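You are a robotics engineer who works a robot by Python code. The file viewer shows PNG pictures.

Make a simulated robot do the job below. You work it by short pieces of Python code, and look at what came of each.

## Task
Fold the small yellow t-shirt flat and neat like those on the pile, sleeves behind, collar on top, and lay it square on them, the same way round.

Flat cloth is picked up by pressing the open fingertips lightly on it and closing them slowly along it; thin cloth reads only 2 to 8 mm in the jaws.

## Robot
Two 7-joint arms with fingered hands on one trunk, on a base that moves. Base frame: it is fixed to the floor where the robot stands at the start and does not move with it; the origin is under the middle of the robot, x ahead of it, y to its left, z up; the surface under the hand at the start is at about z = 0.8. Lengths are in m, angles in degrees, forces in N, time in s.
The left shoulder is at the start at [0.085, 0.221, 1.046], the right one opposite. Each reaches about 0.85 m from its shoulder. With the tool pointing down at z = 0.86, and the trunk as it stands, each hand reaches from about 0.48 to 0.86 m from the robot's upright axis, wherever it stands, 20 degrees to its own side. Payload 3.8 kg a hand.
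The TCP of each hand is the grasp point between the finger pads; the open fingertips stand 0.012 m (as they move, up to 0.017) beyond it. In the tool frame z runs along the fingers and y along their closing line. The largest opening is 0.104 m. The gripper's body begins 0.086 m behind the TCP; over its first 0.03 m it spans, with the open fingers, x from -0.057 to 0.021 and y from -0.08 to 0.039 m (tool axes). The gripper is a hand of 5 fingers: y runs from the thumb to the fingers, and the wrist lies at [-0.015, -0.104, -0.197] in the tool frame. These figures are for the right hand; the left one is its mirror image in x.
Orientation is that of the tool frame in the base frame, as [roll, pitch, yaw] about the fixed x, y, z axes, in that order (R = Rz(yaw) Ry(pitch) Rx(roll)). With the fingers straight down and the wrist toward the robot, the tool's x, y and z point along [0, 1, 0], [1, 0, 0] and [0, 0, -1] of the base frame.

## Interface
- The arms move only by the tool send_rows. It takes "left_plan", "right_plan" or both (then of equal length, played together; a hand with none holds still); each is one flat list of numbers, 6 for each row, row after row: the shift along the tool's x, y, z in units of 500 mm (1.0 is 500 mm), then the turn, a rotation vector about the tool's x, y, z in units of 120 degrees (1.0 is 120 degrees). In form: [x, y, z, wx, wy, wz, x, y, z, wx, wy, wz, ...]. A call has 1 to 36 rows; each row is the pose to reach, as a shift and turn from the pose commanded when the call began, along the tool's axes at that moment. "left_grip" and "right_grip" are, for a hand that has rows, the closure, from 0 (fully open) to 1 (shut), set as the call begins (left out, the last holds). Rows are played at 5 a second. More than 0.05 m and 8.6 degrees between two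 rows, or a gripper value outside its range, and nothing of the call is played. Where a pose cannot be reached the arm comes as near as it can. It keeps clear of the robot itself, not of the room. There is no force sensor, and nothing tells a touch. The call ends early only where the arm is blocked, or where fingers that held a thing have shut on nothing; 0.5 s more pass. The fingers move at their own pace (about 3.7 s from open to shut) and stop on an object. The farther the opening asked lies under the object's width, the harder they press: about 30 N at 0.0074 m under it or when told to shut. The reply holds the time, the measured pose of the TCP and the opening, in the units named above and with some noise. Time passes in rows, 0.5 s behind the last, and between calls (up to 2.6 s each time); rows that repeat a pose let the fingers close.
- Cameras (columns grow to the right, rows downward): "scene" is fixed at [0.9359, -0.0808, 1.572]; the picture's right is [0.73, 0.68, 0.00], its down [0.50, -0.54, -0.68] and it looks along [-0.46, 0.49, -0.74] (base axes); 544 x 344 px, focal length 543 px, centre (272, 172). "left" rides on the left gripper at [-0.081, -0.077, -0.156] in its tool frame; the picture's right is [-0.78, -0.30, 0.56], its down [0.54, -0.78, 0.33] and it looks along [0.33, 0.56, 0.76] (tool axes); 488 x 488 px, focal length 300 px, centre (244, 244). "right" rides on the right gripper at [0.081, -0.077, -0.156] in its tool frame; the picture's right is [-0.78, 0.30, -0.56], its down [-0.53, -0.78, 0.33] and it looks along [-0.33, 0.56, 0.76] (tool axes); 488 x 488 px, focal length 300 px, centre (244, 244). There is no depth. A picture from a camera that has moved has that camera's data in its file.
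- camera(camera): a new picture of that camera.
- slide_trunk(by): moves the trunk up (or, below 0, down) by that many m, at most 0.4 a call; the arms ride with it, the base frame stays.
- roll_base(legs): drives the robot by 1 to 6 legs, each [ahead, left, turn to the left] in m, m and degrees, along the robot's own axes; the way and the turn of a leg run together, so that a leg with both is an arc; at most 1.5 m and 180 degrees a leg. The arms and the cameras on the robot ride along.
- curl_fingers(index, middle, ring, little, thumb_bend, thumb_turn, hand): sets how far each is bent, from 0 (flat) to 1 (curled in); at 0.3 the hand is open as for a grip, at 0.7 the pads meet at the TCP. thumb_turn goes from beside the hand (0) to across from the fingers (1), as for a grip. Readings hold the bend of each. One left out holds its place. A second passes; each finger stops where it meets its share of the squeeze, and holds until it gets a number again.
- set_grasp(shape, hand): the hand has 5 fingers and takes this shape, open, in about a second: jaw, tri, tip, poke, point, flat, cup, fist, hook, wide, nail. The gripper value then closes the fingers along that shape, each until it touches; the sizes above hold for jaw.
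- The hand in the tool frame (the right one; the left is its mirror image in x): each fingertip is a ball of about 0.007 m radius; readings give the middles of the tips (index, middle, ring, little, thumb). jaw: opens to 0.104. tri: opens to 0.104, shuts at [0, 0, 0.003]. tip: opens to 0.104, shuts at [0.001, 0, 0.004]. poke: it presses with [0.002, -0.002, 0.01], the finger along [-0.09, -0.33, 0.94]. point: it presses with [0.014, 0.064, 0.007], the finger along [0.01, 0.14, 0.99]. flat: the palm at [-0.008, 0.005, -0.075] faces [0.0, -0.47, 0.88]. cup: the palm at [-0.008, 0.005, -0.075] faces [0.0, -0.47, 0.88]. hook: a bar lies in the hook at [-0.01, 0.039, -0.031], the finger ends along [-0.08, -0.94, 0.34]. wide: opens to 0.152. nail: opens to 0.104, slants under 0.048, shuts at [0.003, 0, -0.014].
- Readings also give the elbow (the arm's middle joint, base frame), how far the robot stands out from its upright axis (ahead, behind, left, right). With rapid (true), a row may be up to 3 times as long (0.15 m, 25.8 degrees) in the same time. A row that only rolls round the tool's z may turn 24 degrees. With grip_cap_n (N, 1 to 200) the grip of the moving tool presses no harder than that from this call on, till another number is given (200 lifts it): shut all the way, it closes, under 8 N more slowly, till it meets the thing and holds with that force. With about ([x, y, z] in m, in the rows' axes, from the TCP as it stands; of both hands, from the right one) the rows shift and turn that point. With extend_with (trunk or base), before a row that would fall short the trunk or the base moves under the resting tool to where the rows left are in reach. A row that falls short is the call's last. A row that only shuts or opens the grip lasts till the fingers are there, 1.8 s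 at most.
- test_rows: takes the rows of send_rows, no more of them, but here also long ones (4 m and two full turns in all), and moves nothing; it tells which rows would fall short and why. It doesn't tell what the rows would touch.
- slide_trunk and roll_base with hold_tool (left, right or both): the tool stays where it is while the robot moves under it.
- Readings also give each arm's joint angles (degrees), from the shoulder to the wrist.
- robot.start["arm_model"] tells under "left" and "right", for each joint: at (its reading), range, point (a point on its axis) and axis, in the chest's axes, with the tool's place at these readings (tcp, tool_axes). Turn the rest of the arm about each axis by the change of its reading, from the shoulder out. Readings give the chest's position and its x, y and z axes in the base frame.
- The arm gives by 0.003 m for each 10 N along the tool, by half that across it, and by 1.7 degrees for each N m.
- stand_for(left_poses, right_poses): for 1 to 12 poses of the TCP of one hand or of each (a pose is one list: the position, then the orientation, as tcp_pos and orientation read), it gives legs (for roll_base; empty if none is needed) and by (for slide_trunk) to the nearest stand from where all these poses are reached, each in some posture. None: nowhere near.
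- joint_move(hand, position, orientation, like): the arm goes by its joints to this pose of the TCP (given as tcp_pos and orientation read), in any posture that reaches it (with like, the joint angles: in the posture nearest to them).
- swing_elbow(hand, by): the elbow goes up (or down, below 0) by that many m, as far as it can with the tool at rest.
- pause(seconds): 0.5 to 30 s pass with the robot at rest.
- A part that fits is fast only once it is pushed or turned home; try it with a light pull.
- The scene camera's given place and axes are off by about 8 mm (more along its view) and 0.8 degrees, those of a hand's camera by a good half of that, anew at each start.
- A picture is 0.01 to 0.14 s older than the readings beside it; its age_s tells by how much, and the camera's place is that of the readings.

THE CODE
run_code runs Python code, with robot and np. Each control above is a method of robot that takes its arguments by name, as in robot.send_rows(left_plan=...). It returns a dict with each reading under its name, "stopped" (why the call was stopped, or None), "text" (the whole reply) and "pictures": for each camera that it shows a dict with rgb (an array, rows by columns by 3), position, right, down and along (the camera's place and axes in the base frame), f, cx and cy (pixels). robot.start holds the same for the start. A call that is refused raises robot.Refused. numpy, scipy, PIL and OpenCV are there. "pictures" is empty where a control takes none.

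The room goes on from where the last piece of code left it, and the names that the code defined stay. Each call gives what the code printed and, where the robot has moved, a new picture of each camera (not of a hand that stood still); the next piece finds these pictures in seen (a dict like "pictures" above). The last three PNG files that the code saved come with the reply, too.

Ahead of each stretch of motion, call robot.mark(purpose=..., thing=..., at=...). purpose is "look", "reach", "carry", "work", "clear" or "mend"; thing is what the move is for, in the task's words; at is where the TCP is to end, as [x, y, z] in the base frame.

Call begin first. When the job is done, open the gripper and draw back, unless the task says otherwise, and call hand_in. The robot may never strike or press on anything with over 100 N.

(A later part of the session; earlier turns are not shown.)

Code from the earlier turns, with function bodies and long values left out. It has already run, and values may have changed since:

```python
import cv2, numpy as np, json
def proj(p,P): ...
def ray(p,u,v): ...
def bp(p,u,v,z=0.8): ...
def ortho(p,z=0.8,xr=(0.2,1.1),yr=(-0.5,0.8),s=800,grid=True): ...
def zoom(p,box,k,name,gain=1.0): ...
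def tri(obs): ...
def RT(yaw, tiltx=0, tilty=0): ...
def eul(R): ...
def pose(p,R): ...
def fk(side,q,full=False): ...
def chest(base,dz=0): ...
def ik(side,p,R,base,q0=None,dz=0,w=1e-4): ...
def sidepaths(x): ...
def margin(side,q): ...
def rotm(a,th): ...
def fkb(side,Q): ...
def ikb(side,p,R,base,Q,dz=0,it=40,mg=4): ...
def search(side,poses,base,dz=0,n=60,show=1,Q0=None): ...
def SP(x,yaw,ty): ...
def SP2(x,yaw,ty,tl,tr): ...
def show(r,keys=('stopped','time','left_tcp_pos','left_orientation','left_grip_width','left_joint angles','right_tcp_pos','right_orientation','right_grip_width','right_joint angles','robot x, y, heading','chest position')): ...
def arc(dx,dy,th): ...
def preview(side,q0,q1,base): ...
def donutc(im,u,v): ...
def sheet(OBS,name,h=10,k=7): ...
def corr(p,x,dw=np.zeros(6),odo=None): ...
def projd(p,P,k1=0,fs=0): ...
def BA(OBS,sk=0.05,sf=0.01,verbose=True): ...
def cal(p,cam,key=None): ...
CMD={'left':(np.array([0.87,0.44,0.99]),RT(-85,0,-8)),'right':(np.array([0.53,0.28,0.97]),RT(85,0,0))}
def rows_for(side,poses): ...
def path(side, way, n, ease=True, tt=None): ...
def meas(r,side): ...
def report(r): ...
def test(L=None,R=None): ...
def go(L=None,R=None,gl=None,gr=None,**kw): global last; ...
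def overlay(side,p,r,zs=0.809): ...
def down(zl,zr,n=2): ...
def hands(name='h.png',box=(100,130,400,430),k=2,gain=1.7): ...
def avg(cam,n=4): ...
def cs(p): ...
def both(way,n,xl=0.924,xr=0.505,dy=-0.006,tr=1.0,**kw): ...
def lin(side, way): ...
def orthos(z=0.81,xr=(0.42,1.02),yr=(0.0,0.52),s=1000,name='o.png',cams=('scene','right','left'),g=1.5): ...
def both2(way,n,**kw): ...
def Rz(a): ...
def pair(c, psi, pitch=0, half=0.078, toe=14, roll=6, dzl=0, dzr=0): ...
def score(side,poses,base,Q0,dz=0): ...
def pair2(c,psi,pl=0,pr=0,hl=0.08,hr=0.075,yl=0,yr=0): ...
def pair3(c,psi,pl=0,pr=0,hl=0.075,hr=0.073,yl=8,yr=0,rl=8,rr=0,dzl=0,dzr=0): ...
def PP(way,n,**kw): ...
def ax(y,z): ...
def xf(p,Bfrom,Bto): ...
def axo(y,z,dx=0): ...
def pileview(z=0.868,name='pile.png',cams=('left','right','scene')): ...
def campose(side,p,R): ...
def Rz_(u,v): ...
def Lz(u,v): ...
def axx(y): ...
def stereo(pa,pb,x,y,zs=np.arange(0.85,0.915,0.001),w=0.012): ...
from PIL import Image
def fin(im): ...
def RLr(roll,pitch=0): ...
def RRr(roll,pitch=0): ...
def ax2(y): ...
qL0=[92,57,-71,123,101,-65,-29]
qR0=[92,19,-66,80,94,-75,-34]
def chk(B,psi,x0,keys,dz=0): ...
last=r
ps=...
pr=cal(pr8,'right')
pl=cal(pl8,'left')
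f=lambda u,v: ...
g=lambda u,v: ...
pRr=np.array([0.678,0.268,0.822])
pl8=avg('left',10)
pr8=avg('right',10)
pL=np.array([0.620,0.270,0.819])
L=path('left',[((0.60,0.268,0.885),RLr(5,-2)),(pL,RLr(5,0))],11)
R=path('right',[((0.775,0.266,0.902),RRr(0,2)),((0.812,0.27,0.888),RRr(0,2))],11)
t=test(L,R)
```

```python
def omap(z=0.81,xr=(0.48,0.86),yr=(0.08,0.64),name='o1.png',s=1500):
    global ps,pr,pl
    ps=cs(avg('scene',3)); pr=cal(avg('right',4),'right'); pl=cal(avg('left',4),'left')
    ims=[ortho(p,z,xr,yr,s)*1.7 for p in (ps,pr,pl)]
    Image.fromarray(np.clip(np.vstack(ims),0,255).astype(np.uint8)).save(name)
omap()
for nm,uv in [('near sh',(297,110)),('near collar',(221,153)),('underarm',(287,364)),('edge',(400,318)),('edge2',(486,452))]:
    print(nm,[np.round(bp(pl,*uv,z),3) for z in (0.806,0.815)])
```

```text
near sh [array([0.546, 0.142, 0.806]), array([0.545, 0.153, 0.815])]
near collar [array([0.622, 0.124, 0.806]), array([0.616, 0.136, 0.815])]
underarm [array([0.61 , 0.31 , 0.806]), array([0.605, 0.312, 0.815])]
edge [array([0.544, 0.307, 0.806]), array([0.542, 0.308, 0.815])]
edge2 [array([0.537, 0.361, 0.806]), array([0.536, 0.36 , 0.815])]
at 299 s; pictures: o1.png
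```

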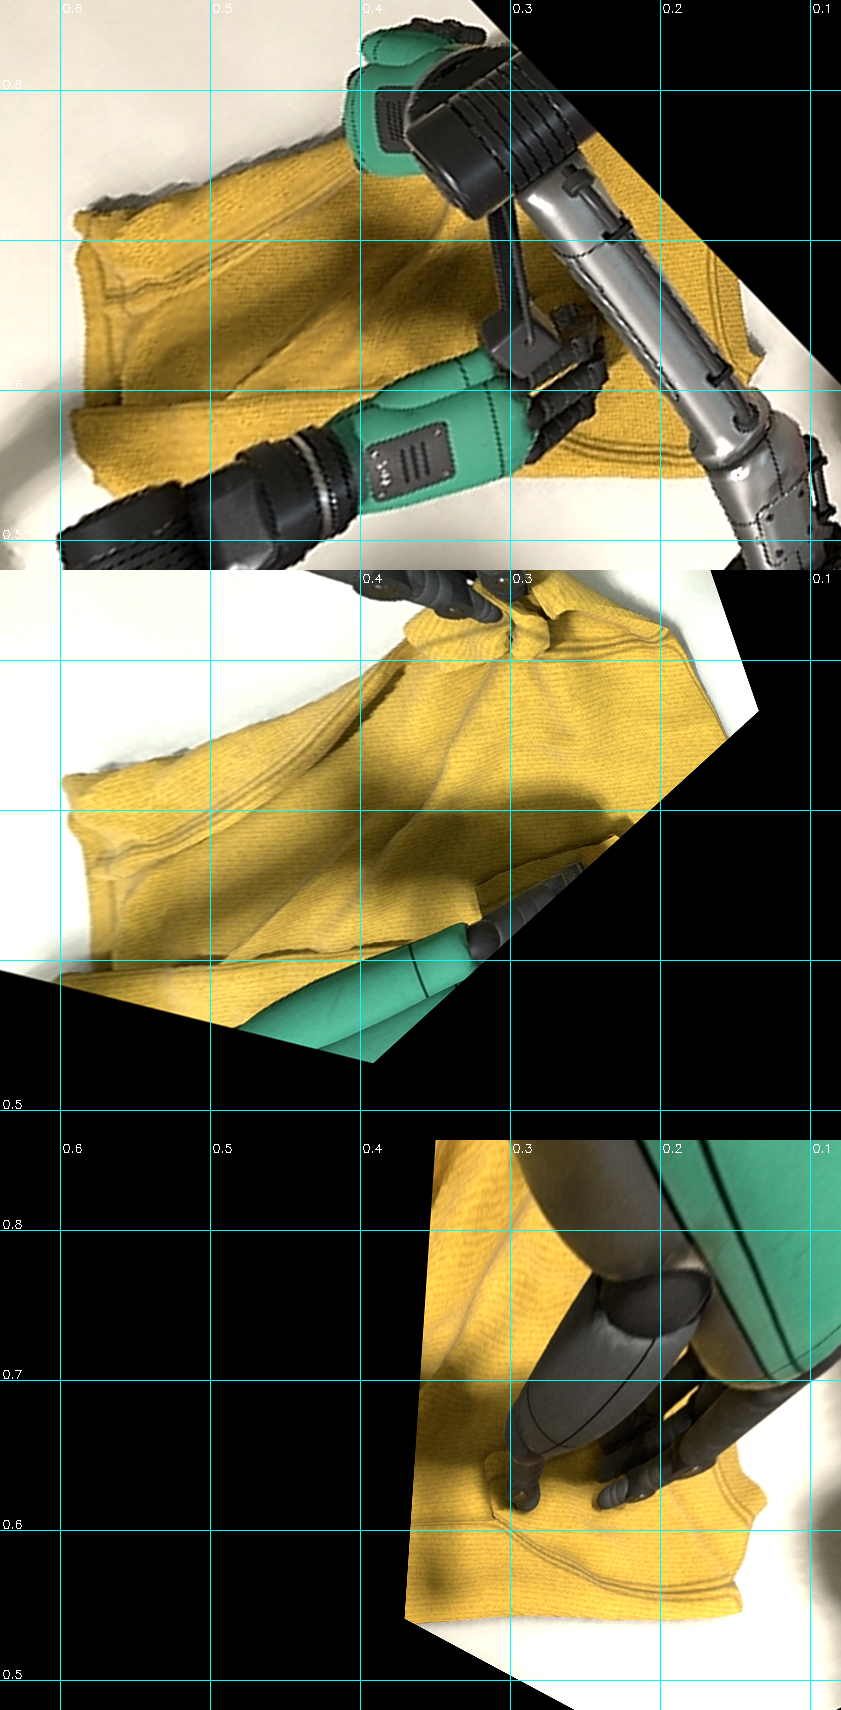

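```python
pL=np.array([0.652,0.238,0.819])
L=path('left',[((0.628,0.262,0.838),RLr(5,0)),((0.646,0.244,0.838),RLr(5,0)),(pL,RLr(5,0))],7)
R=path('right',[((0.805,0.268,0.876),RRr(0,2))],7)
t=test(L,R)
if 'every row' in t['text']:
    go(L,R)
    L=lin('left',[(6,pL+[0,0,-0.001],RLr(5,0)),(1,pL+[0,0,0.001],RLr(5,0)),(5,(0.638,0.24,0.862),RLr(5,0))])
    go(L,None,1.0,None)
    p=avg('left',4); zoom(p,(100,140,440,488),3,'a.png',2.0)
    p=avg('right',4); zoom(p,(0,60,340,460),2.8,'b.png',2.0)
```

```text
every row is in reach
left fingertips at the last pose, as now bent (base frame): [[0.65, 0.21, 0.815], [0.667, 0.213, 0.817], [0.683, 0.213, 0.822], [0.697, 0.213, 0.835], [0.65, 0.263, 0.817]]
right fingertips at the last pose, as now bent (base frame): [[0.798, 0.269, 0.872], [0.816, 0.274, 0.872], [0.833, 0.272, 0.876], [0.847, 0.275, 0.889], [0.809, 0.261, 0.873]]
t 301.0 stopped None
  left cmd [0.652 0.238 0.819] err mm [ 0.5 -1.1  0.2] rot [-0.2 -0.  -0.1] w 0.0389 q [92, 7, -79, 82, 86, -61, -26]
     tips [[-0.0067, 0.0264, 0.0038], [0.0112, 0.0249, 0.003], [0.0289, 0.0271, 0.0001], [0.0423, 0.0288, -0.0127], [0.0002, -0.0259, 0.0028]]
  right cmd [0.805 0.268 0.876] err mm [-0.1 -0.1 -0.1] rot [-0.2  0.2 -0.3] w 0.0 q [83, 28, -38, 59, 86, -96, -62]
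     tips [[0.0076, 0.0023, 0.0044], [-0.0122, 0.0044, 0.0042], [-0.0277, 0.0003, 0.0004], [-0.0428, 0.0019, -0.0131], [-0.0026, -0.0076, 0.0025]]
t 305.9 stopped None
  left cmd [0.638 0.24  0.862] err mm [ 0.9 -0.3 -0.1] rot [-0.2 -0.1 -0. ] w 0.0 q [96, 9, -77, 87, 88, -64, -22]
     tips [[-0.0055, 0.0055, 0.0045], [0.0115, -0.0007, 0.003], [0.0279, -0.0002, 0.0002], [0.043, 0.0017, -0.0123], [-0.0013, -0.0081, 0.0038]]
  right cmd [0.805 0.268 0.876] err mm [ 0.1  0.  -0.7] rot [-0.2  0.2 -0.3] w 0.0 q [83, 28, -38, 59, 86, -96, -62]
     tips [[0.0076, 0.0023, 0.0044], [-0.0122, 0.0044, 0.0042], [-0.0277, 0.0003, 0.0004], [-0.0428, 0.0019, -0.0131], [-0.0026, -0.0076, 0.0025]]
at 306 s; pictures: scene, right, left, a.png, b.png
```

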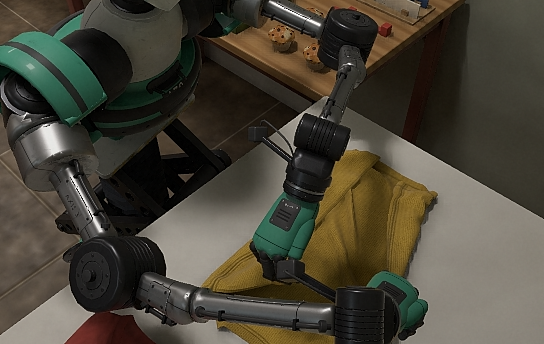

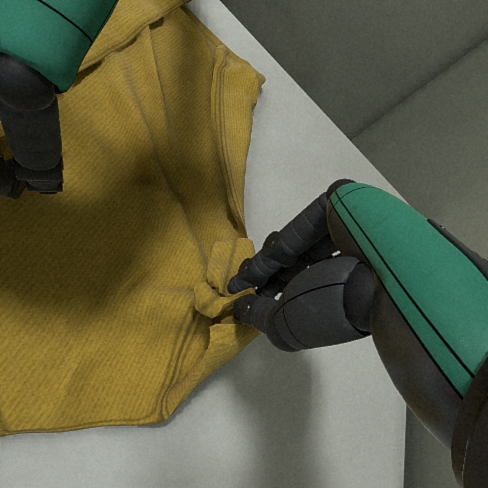

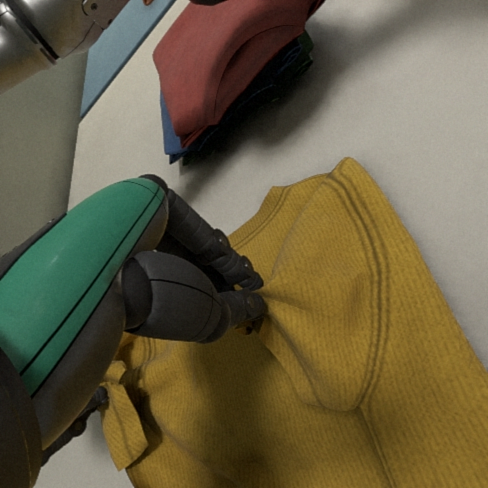

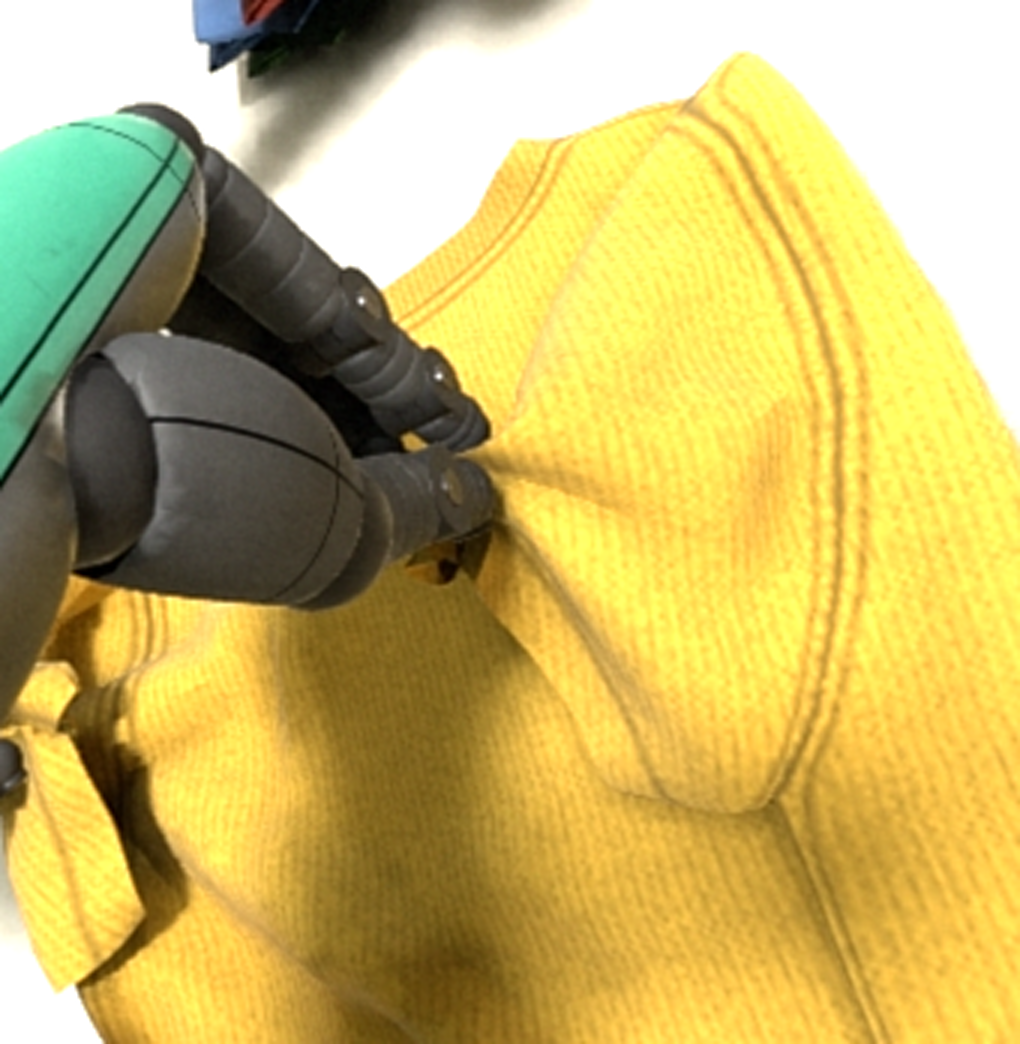

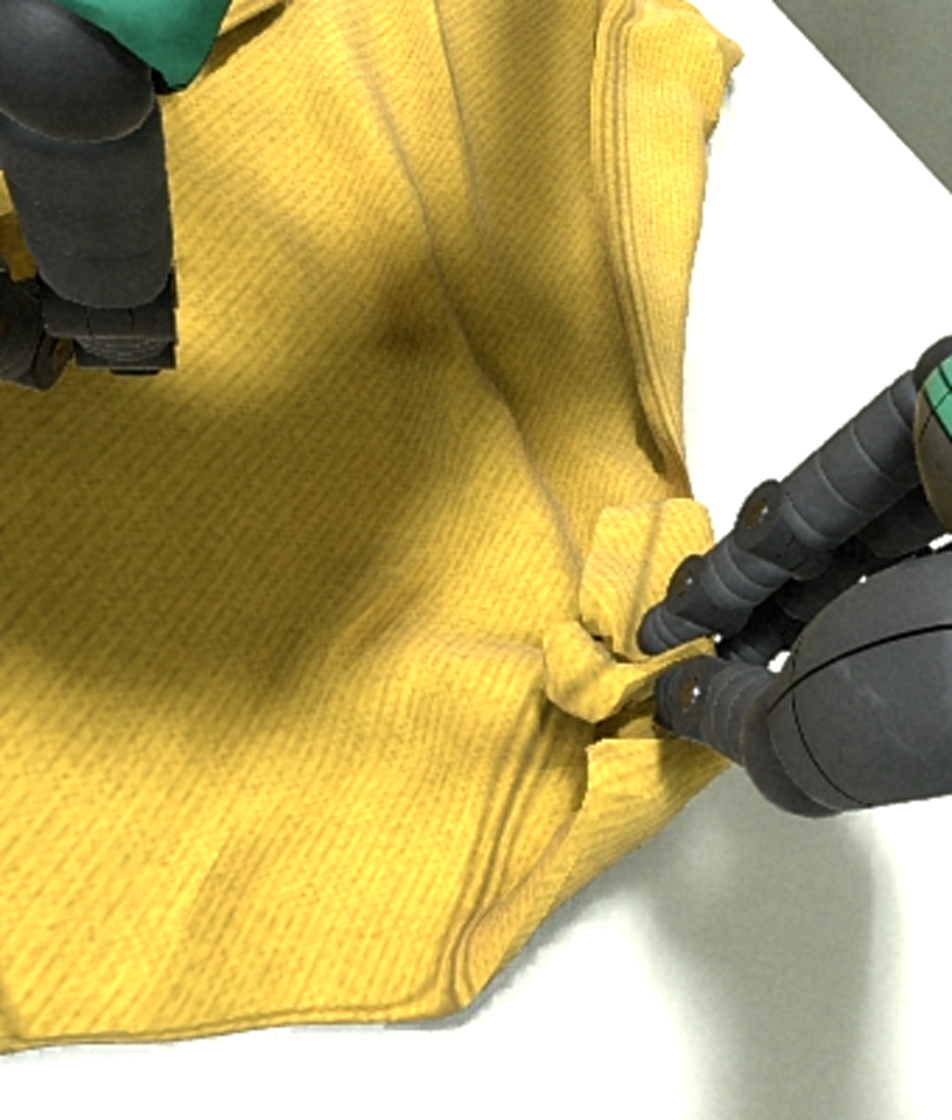

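```python
L=path('left',[((0.612,0.246,0.905),RLr(3,0)),((0.605,0.254,0.926),RLr(2,0)),((0.65,0.262,0.900),RLr(4,0)),((0.680,0.265,0.852),RLr(5,0)),((0.686,0.266,0.828),RLr(5,0))],16)
t=test(L,None)
if 'every row' in t['text']:
    robot.mark(purpose='mend',thing='fold the near sleeve of the yellow t-shirt further in',at=[0.686,0.266,0.828])
    go(L,None)
    omap()
```

```text
every row is in reach
left fingertips at the last pose, as now bent (base frame): [[0.682, 0.259, 0.823], [0.698, 0.267, 0.827], [0.714, 0.268, 0.831], [0.728, 0.268, 0.844], [0.685, 0.273, 0.824]]
t 309.5 stopped None
  left cmd [0.686 0.266 0.828] err mm [ 0.6 -1.3  0.7] rot [-0.1  0.1 -0.4] w 0.0 q [93, 7, -76, 75, 90, -64, -34]
     tips [[-0.0055, 0.0055, 0.0045], [0.0115, -0.0007, 0.003], [0.0279, -0.0002, 0.0002], [0.043, 0.0017, -0.0123], [-0.0013, -0.0081, 0.0038]]
  right cmd [0.805 0.268 0.876] err mm [ 0.2  0.  -0.7] rot [-0.2  0.2 -0.3] w 0.0 q [83, 28, -38, 59, 86, -96, -62]
     tips [[0.0076, 0.0023, 0.0044], [-0.0122, 0.0044, 0.0042], [-0.0277, 0.0003, 0.0004], [-0.0428, 0.0019, -0.0131], [-0.0026, -0.0076, 0.0025]]
at 310 s; pictures: scene, left, o1.png
```

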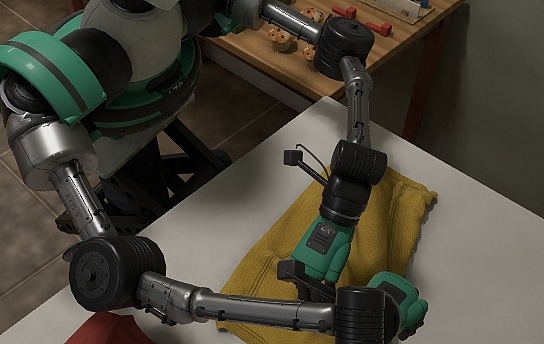

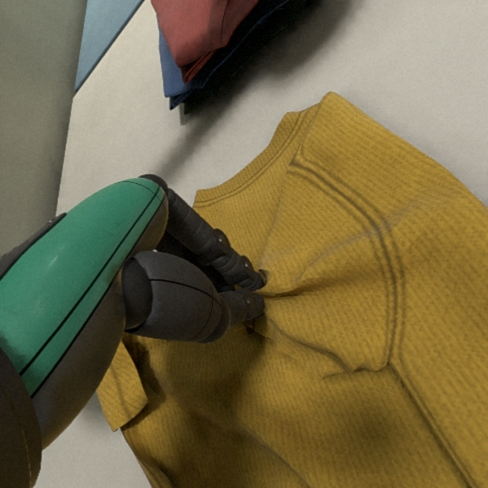

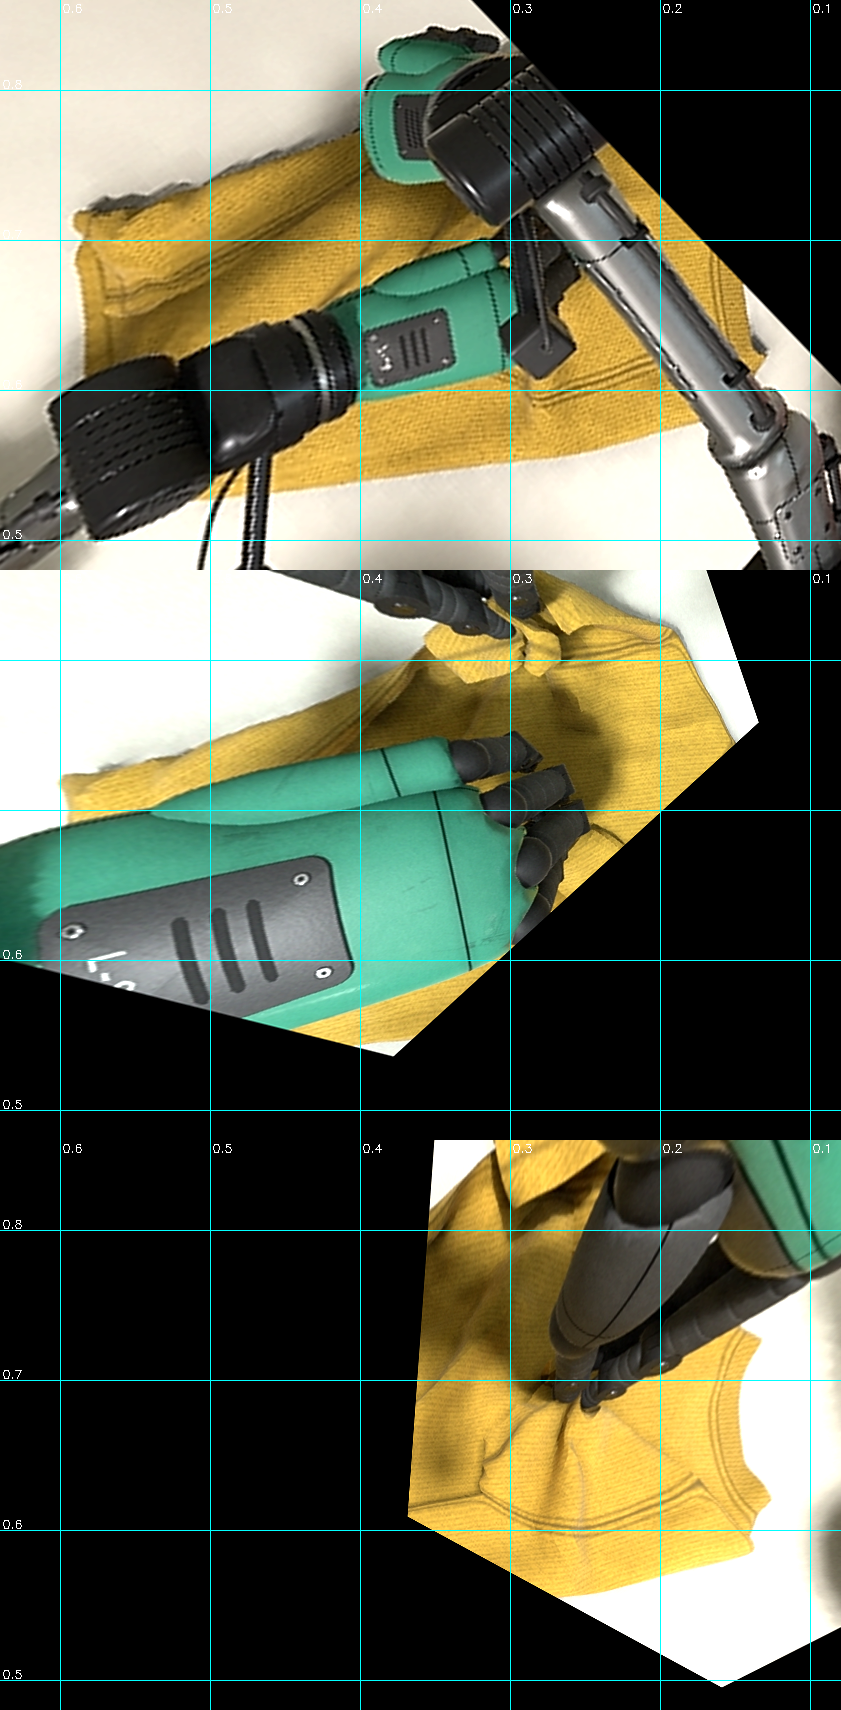

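```python
L=path('left',[((0.690,0.262,0.827),RLr(5,0)),((0.689,0.264,0.834),RLr(5,0)),((0.66,0.27,0.885),RLr(5,-2)),((0.55,0.29,0.955),RLr(4,-8)),((0.52,0.30,0.965),RLr(4,-10))],26,tt=[0,0.1,0.25,0.42,0.72,1])
R=path('right',[((0.803,0.268,0.878),RRr(0,2)),((0.772,0.263,0.906),RRr(5,2)),((0.73,0.257,0.910),RRr(10,2)),((0.68,0.253,0.882),RRr(12,2)),((0.654,0.251,0.842),RRr(8,2))],26,tt=[0,0.3,0.5,0.66,0.83,1])
t=test(L,R)
print([np.round(np.linalg.norm(a[0]-b[0]),3) for a,b in zip(L,R)])
if 'every row' in t['text']:
    robot.mark(purpose='mend',thing='fold the far sleeve of the yellow t-shirt further in',at=[0.654,0.251,0.842])
    go(L,R,0.55,None)
    omap()
```

```text
every row is in reach
left fingertips at the last pose, as now bent (base frame): [[0.516, 0.293, 0.961], [0.532, 0.301, 0.963], [0.548, 0.303, 0.967], [0.562, 0.305, 0.98], [0.519, 0.306, 0.96]]
right fingertips at the last pose, as now bent (base frame): [[0.646, 0.253, 0.839], [0.665, 0.257, 0.837], [0.681, 0.255, 0.838], [0.698, 0.259, 0.849], [0.657, 0.244, 0.839]]
[np.float64(0.127), np.float64(0.126), np.float64(0.125), np.float64(0.125), np.float64(0.125), np.float64(0.124), np.float64(0.123), np.float64(0.122), np.float64(0.123), np.float64(0.126), np.float64(0.128), np.float64(0.131), np.float64(0.139), np.float64(0.15), np.float64(0.161), np.float64(0.169), np.float64(0.173), np.float64(0.172), np.float64(0.17), np.float64(0.171), np.float64(0.174), np.float64(0.177), np.float64(0.18), np.float64(0.183), np.float64(0.186), np.float64(0.188)]
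t 315.2 stopped None
  left cmd [0.52  0.3   0.965] err mm [ 0.7 -0.5  0.4] rot [ 0.1 -0.1  0. ] w 0.047 q [97, 31, -64, 120, 96, -65, -8]
     tips [[-0.0058, 0.0307, 0.0037], [0.0114, 0.0311, 0.0041], [0.028, 0.031, 0.0003], [0.0425, 0.0327, -0.0126], [0.0001, -0.031, 0.0023]]
  right cmd [0.654 0.251 0.842] err mm [-0.4 -0.   0.1] rot [-0.3  0.4  0.1] w 0.0 q [60, 46, -31, 100, 96, -94, -41]
     tips [[0.0076, 0.0023, 0.0044], [-0.0122, 0.0044, 0.0042], [-0.0277, 0.0003, 0.0004], [-0.0428, 0.0019, -0.0131], [-0.0026, -0.0076, 0.0025]]
at 316 s; pictures: scene, right, left, o1.png
```

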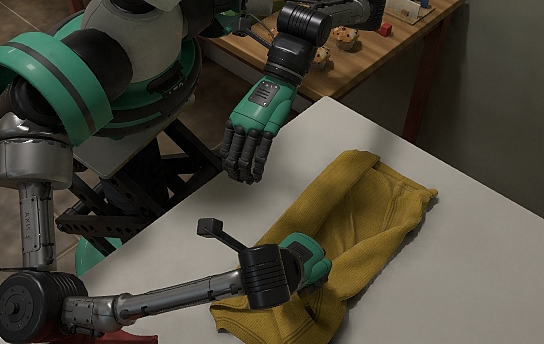

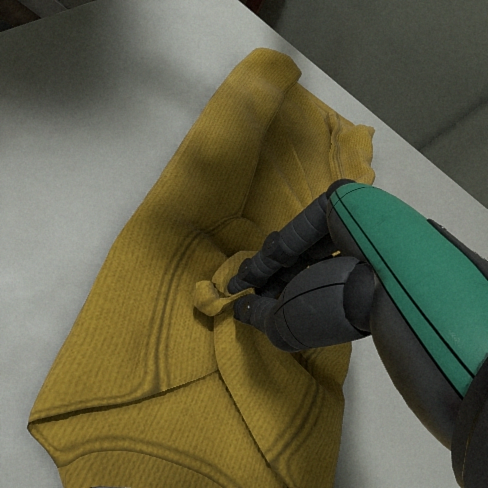

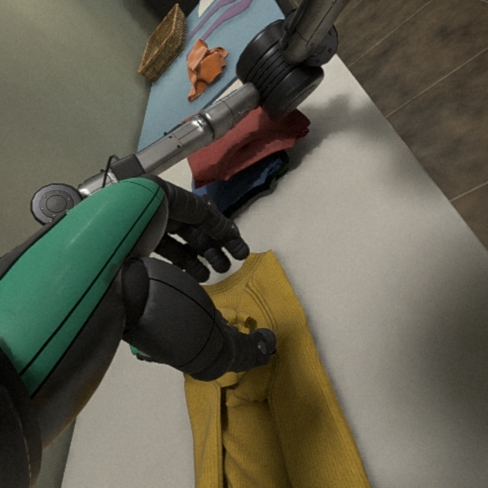

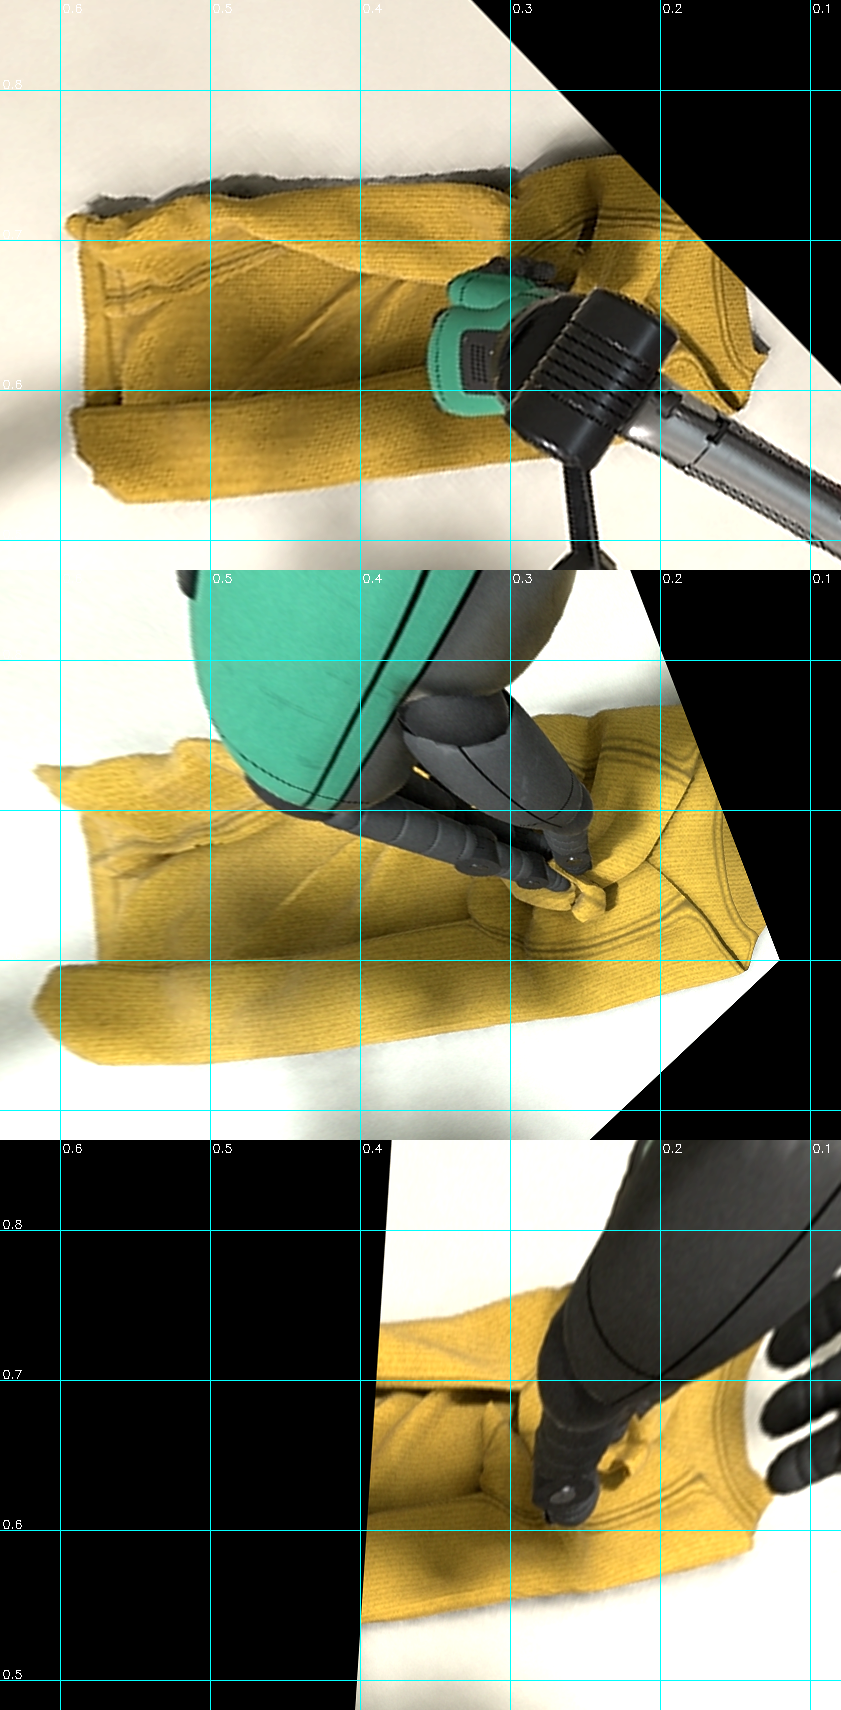

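```python
R=path('right',[((0.648,0.256,0.838),RRr(6,2)),((0.648,0.258,0.845),RRr(6,2)),((0.66,0.26,0.89),RRr(4,2)),((0.74,0.27,0.945),RRr(0,2))],14,tt=[0,0.2,0.42,0.68,1])
t=test(None,R)
if 'every row' in t['text']:
    go(None,R,None,0.55)
    pr8=avg('right',8); zoom(pr8,(0,60,260,440),3.2,'b.png',2.0)
    pl8=avg('left',8); zoom(pl8,(150,240,380,488),4,'a.png',2.0)
    omap()
```

```text
every row is in reach
right fingertips at the last pose, as now bent (base frame): [[0.733, 0.272, 0.941], [0.751, 0.276, 0.941], [0.768, 0.274, 0.945], [0.783, 0.277, 0.958], [0.744, 0.263, 0.942]]
t 319.1 stopped None
  left cmd [0.52  0.3   0.965] err mm [ 0.9 -0.8  0.3] rot [ 0.2 -0.1 -0.1] w 0.047 q [97, 31, -64, 120, 96, -65, -8]
     tips [[-0.0058, 0.0307, 0.0037], [0.0114, 0.0311, 0.0041], [0.028, 0.031, 0.0003], [0.0425, 0.0327, -0.0126], [0.0001, -0.031, 0.0023]]
  right cmd [0.74  0.27  0.945] err mm [0.1 0.5 0.3] rot [-0.3  0.5 -0.1] w 0.0465 q [82, 35, -34, 80, 92, -100, -46]
     tips [[0.0053, 0.0308, 0.0039], [-0.0106, 0.031, 0.0038], [-0.0283, 0.0305, -0.0001], [-0.0422, 0.0328, -0.0118], [0.0001, -0.0315, 0.0028]]
at 319 s; pictures: scene, right, b.png, a.png, o1.png
```

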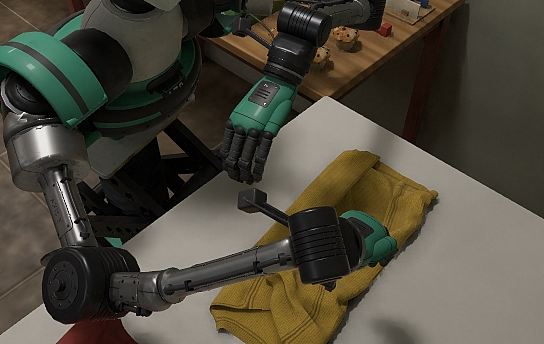

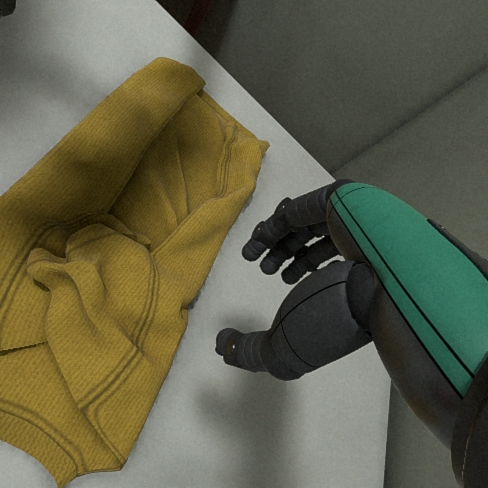

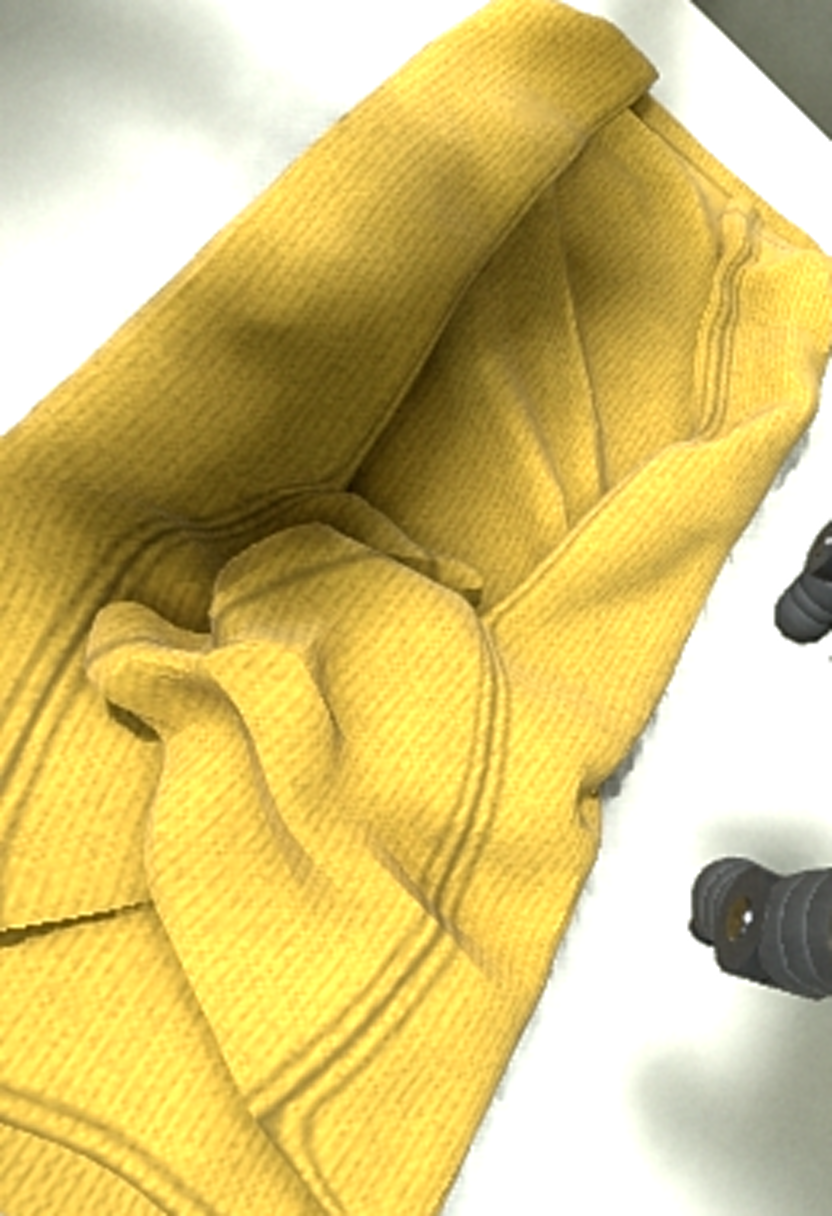

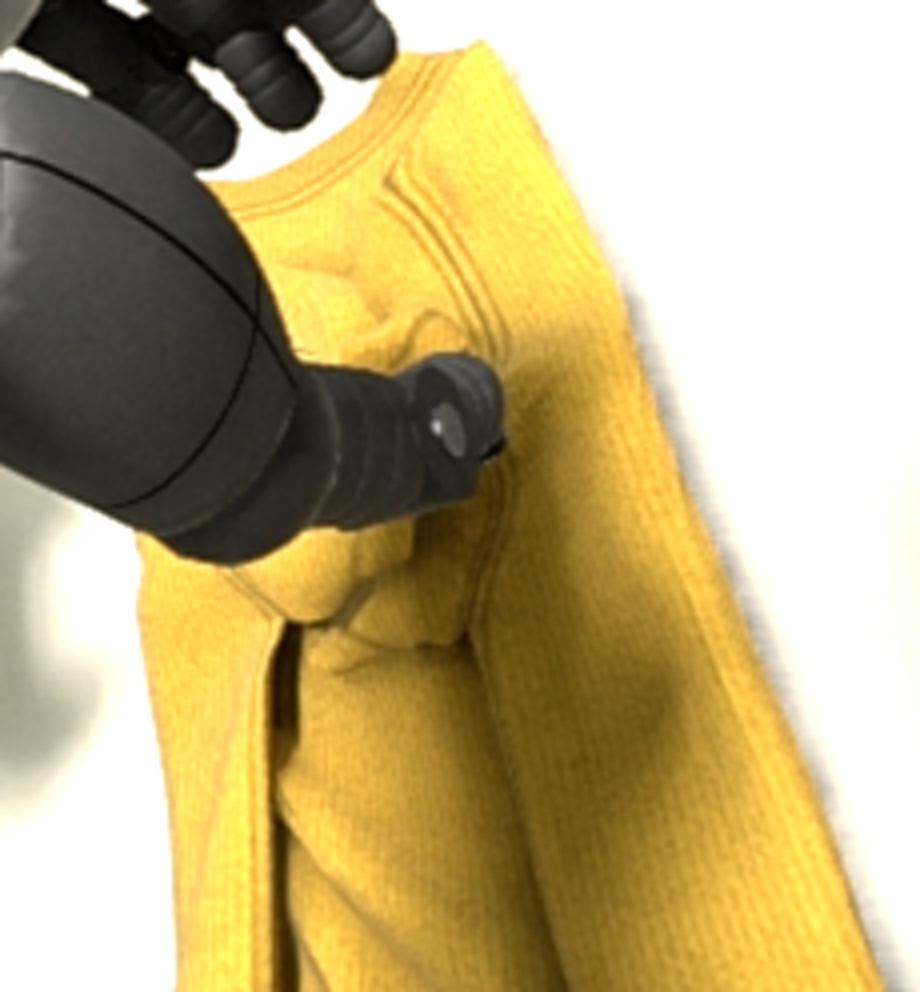

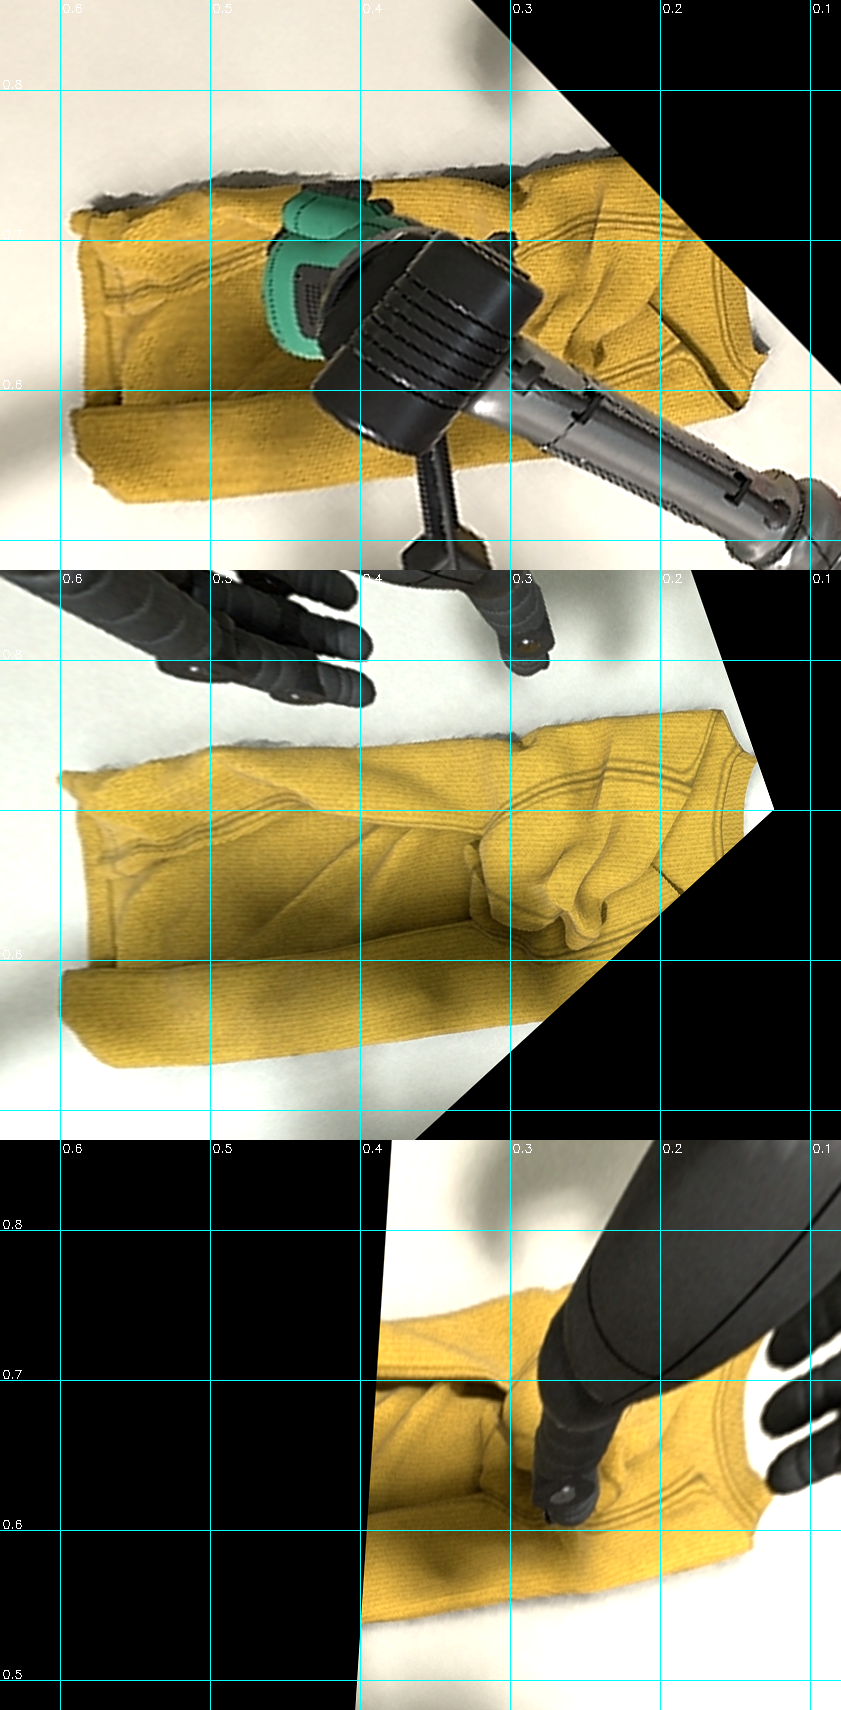

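```python
B=last['robot x, y, heading']; print(B)
for nm,uv in [('far sh',(122,469)),('far collar',(60,487)),('far flap top in',(81,408)),('hem far',(269,143)),('hem near flap',(205,83)),('hem mid',(235,114))]:
    print(nm,[np.round(bp(pr,*uv,z),3) for z in (0.806,0.815)])
for nm,uv in [('near sh',(271,250)),('near collar',(250,253))]:
    print(nm,[np.round(bp(pl,*uv,z),3) for z in (0.806,0.815)])
for nm,uv in [('hem near',(352,150)),('hem near in',(380,156)),('hem mid',(405,177)),('hem far',(438,191)),('near sh',(210,305)),('near collar',(218,332))]:
    print(nm,[np.round(bp(ps,*uv,z),3) for z in (0.806,0.815)])
def ax3(y): return 0.6745-(y-0.132)*np.tan(np.radians(6.6))
def chk2(B,keys):
    out=[]
    for y,z,a,b in keys:
        pp=pair3((ax3(y),y,z),96.6,a,b,hl=0.072,hr=0.073,yl=0,rl=4)
        eL,mL,QL=score('left',[pp[0]],B,[qL0,[105,15,-85,103,85,-59,0]]); eR,mR,QR=score('right',[pp[1]],B,[qR0,[80,46,-51,79,111,-84,-61]])
        out.append('%d/%d(%d/%d)'%(eL*1000,eR*1000,mL,mR))
    return out
keys=[(0.165,0.815,0,0),(0.165,0.815,15,15),(0.37,1.0,-5,0),(0.575,0.84,-15,-15),(0.575,0.84,-25,-25),(0.575,0.84,-35,-35),(0.575,0.84,-45,-45)]
for Bk in [B,(0.134,0.31,20),(0.134,0.33,24),(0.134,0.33,32)]: print(Bk,chk2(Bk,keys))
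```

```text
[0.1344, 0.3102, 12.1]
far sh [array([0.769, 0.159, 0.806]), array([0.766, 0.16 , 0.815])]
far collar [array([0.735, 0.136, 0.806]), array([0.733, 0.137, 0.815])]
far flap top in [array([0.716, 0.18 , 0.806]), array([0.714, 0.18 , 0.815])]
hem far [array([0.724, 0.608, 0.806]), array([0.723, 0.594, 0.815])]
hem near flap [array([0.591, 0.602, 0.806]), array([0.594, 0.589, 0.815])]
hem mid [array([0.654, 0.599, 0.806]), array([0.655, 0.586, 0.815])]
near sh [array([0.589, 0.137, 0.806]), array([0.584, 0.145, 0.815])]
near collar [array([0.625, 0.122, 0.806]), array([0.619, 0.13 , 0.815])]
hem near [array([0.533, 0.573, 0.806]), array([0.538, 0.566, 0.815])]
hem near in [array([0.583, 0.598, 0.806]), array([0.587, 0.59 , 0.815])]
hem mid [array([0.65 , 0.586, 0.806]), array([0.654, 0.578, 0.815])]
hem far [array([0.714, 0.6  , 0.806]), array([0.717, 0.592, 0.815])]
near sh [array([0.584, 0.15 , 0.806]), array([0.588, 0.148, 0.815])]
near collar [array([0.626, 0.129, 0.806]), array([0.63 , 0.126, 0.815])]
[0.1344, 0.3102, 12.1] ['0/0(20/33)', '0/0(9/34)', '0/0(37/27)', '0/0(34/4)', '0/25(27/4)', '0/45(19/4)', '0/67(15/4)']
(0.134, 0.31, 20) ['0/0(9/37)', '36/0(4/38)', '0/0(42/27)', '0/0(41/24)', '0/0(35/13)', '0/13(29/4)', '0/36(24/4)']
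(0.134, 0.33, 24) ['32/0(4/40)', '54/0(4/28)', '0/0(36/27)', '0/0(43/36)', '0/0(39/29)', '0/0(33/18)', '0/45(28/4)']
(0.134, 0.33, 32) ['54/0(4/32)', '101/0(4/13)', '0/0(24/27)', '0/0(43/36)', '0/0(42/30)', '0/0(37/23)', '0/0(33/17)']
at 319 s; pictures: none, as the robot has not moved
```

```python
pL=np.array([0.602,0.156,0.8135]); pRr=np.array([0.747,0.168,0.8155])
L=path('left',[((0.575,0.20,0.90),RLr(4,0)),(pL+[0,0.002,0.025],RLr(4,4)),(pL,RLr(4,4))],13)
R=path('right',[((0.745,0.20,0.90),RRr(0,4)),(pRr+[0,0.002,0.025],RRr(0,4)),(pRr,RRr(0,4))],13)
t=test(L,R)
if 'every row' in t['text']:
    robot.mark(purpose='reach',thing='both shoulders of the yellow t-shirt, with their flaps',at=[0.675,0.162,0.814])
    go(L,R,0.66,0.66)
    p=avg('left',4); zoom(p,(60,200,380,488),3.3,'a.png',2.0)
    p=avg('right',4); zoom(p,(60,170,340,420),3.6,'b.png',2.0)
```

```text
every row is in reach
left fingertips at the last pose, as now bent (base frame): [[0.6, 0.124, 0.807], [0.617, 0.126, 0.809], [0.634, 0.127, 0.814], [0.648, 0.126, 0.827], [0.599, 0.186, 0.813]]
right fingertips at the last pose, as now bent (base frame): [[0.737, 0.198, 0.814], [0.754, 0.199, 0.814], [0.771, 0.202, 0.818], [0.784, 0.205, 0.83], [0.75, 0.137, 0.81]]
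t 322.2 stopped None
  left cmd [0.602  0.156  0.8135] err mm [ 0.  -1.1  0.5] rot [ 0.1 -0.4 -0.3] w 0.0347 q [99, -6, -88, 80, 86, -59, -13]
     tips [[-0.0063, 0.0244, 0.0039], [0.0115, 0.0248, 0.0037], [0.0276, 0.0252, -0.0005], [0.043, 0.0274, -0.0122], [0.001, -0.0248, 0.003]]
  right cmd [0.747  0.168  0.8155] err mm [-0.3 -0.2  1.3] rot [ 0.2  0.  -0.1] w 0.0358 q [61, 47, -28, 80, 95, -93, -66]
     tips [[0.0059, 0.0255, 0.0041], [-0.0104, 0.0245, 0.0044], [-0.0276, 0.0251, 0.0009], [-0.042, 0.0269, -0.0119], [0.0002, -0.0262, 0.0032]]
at 322 s; pictures: scene, right, left, a.png, b.png
```

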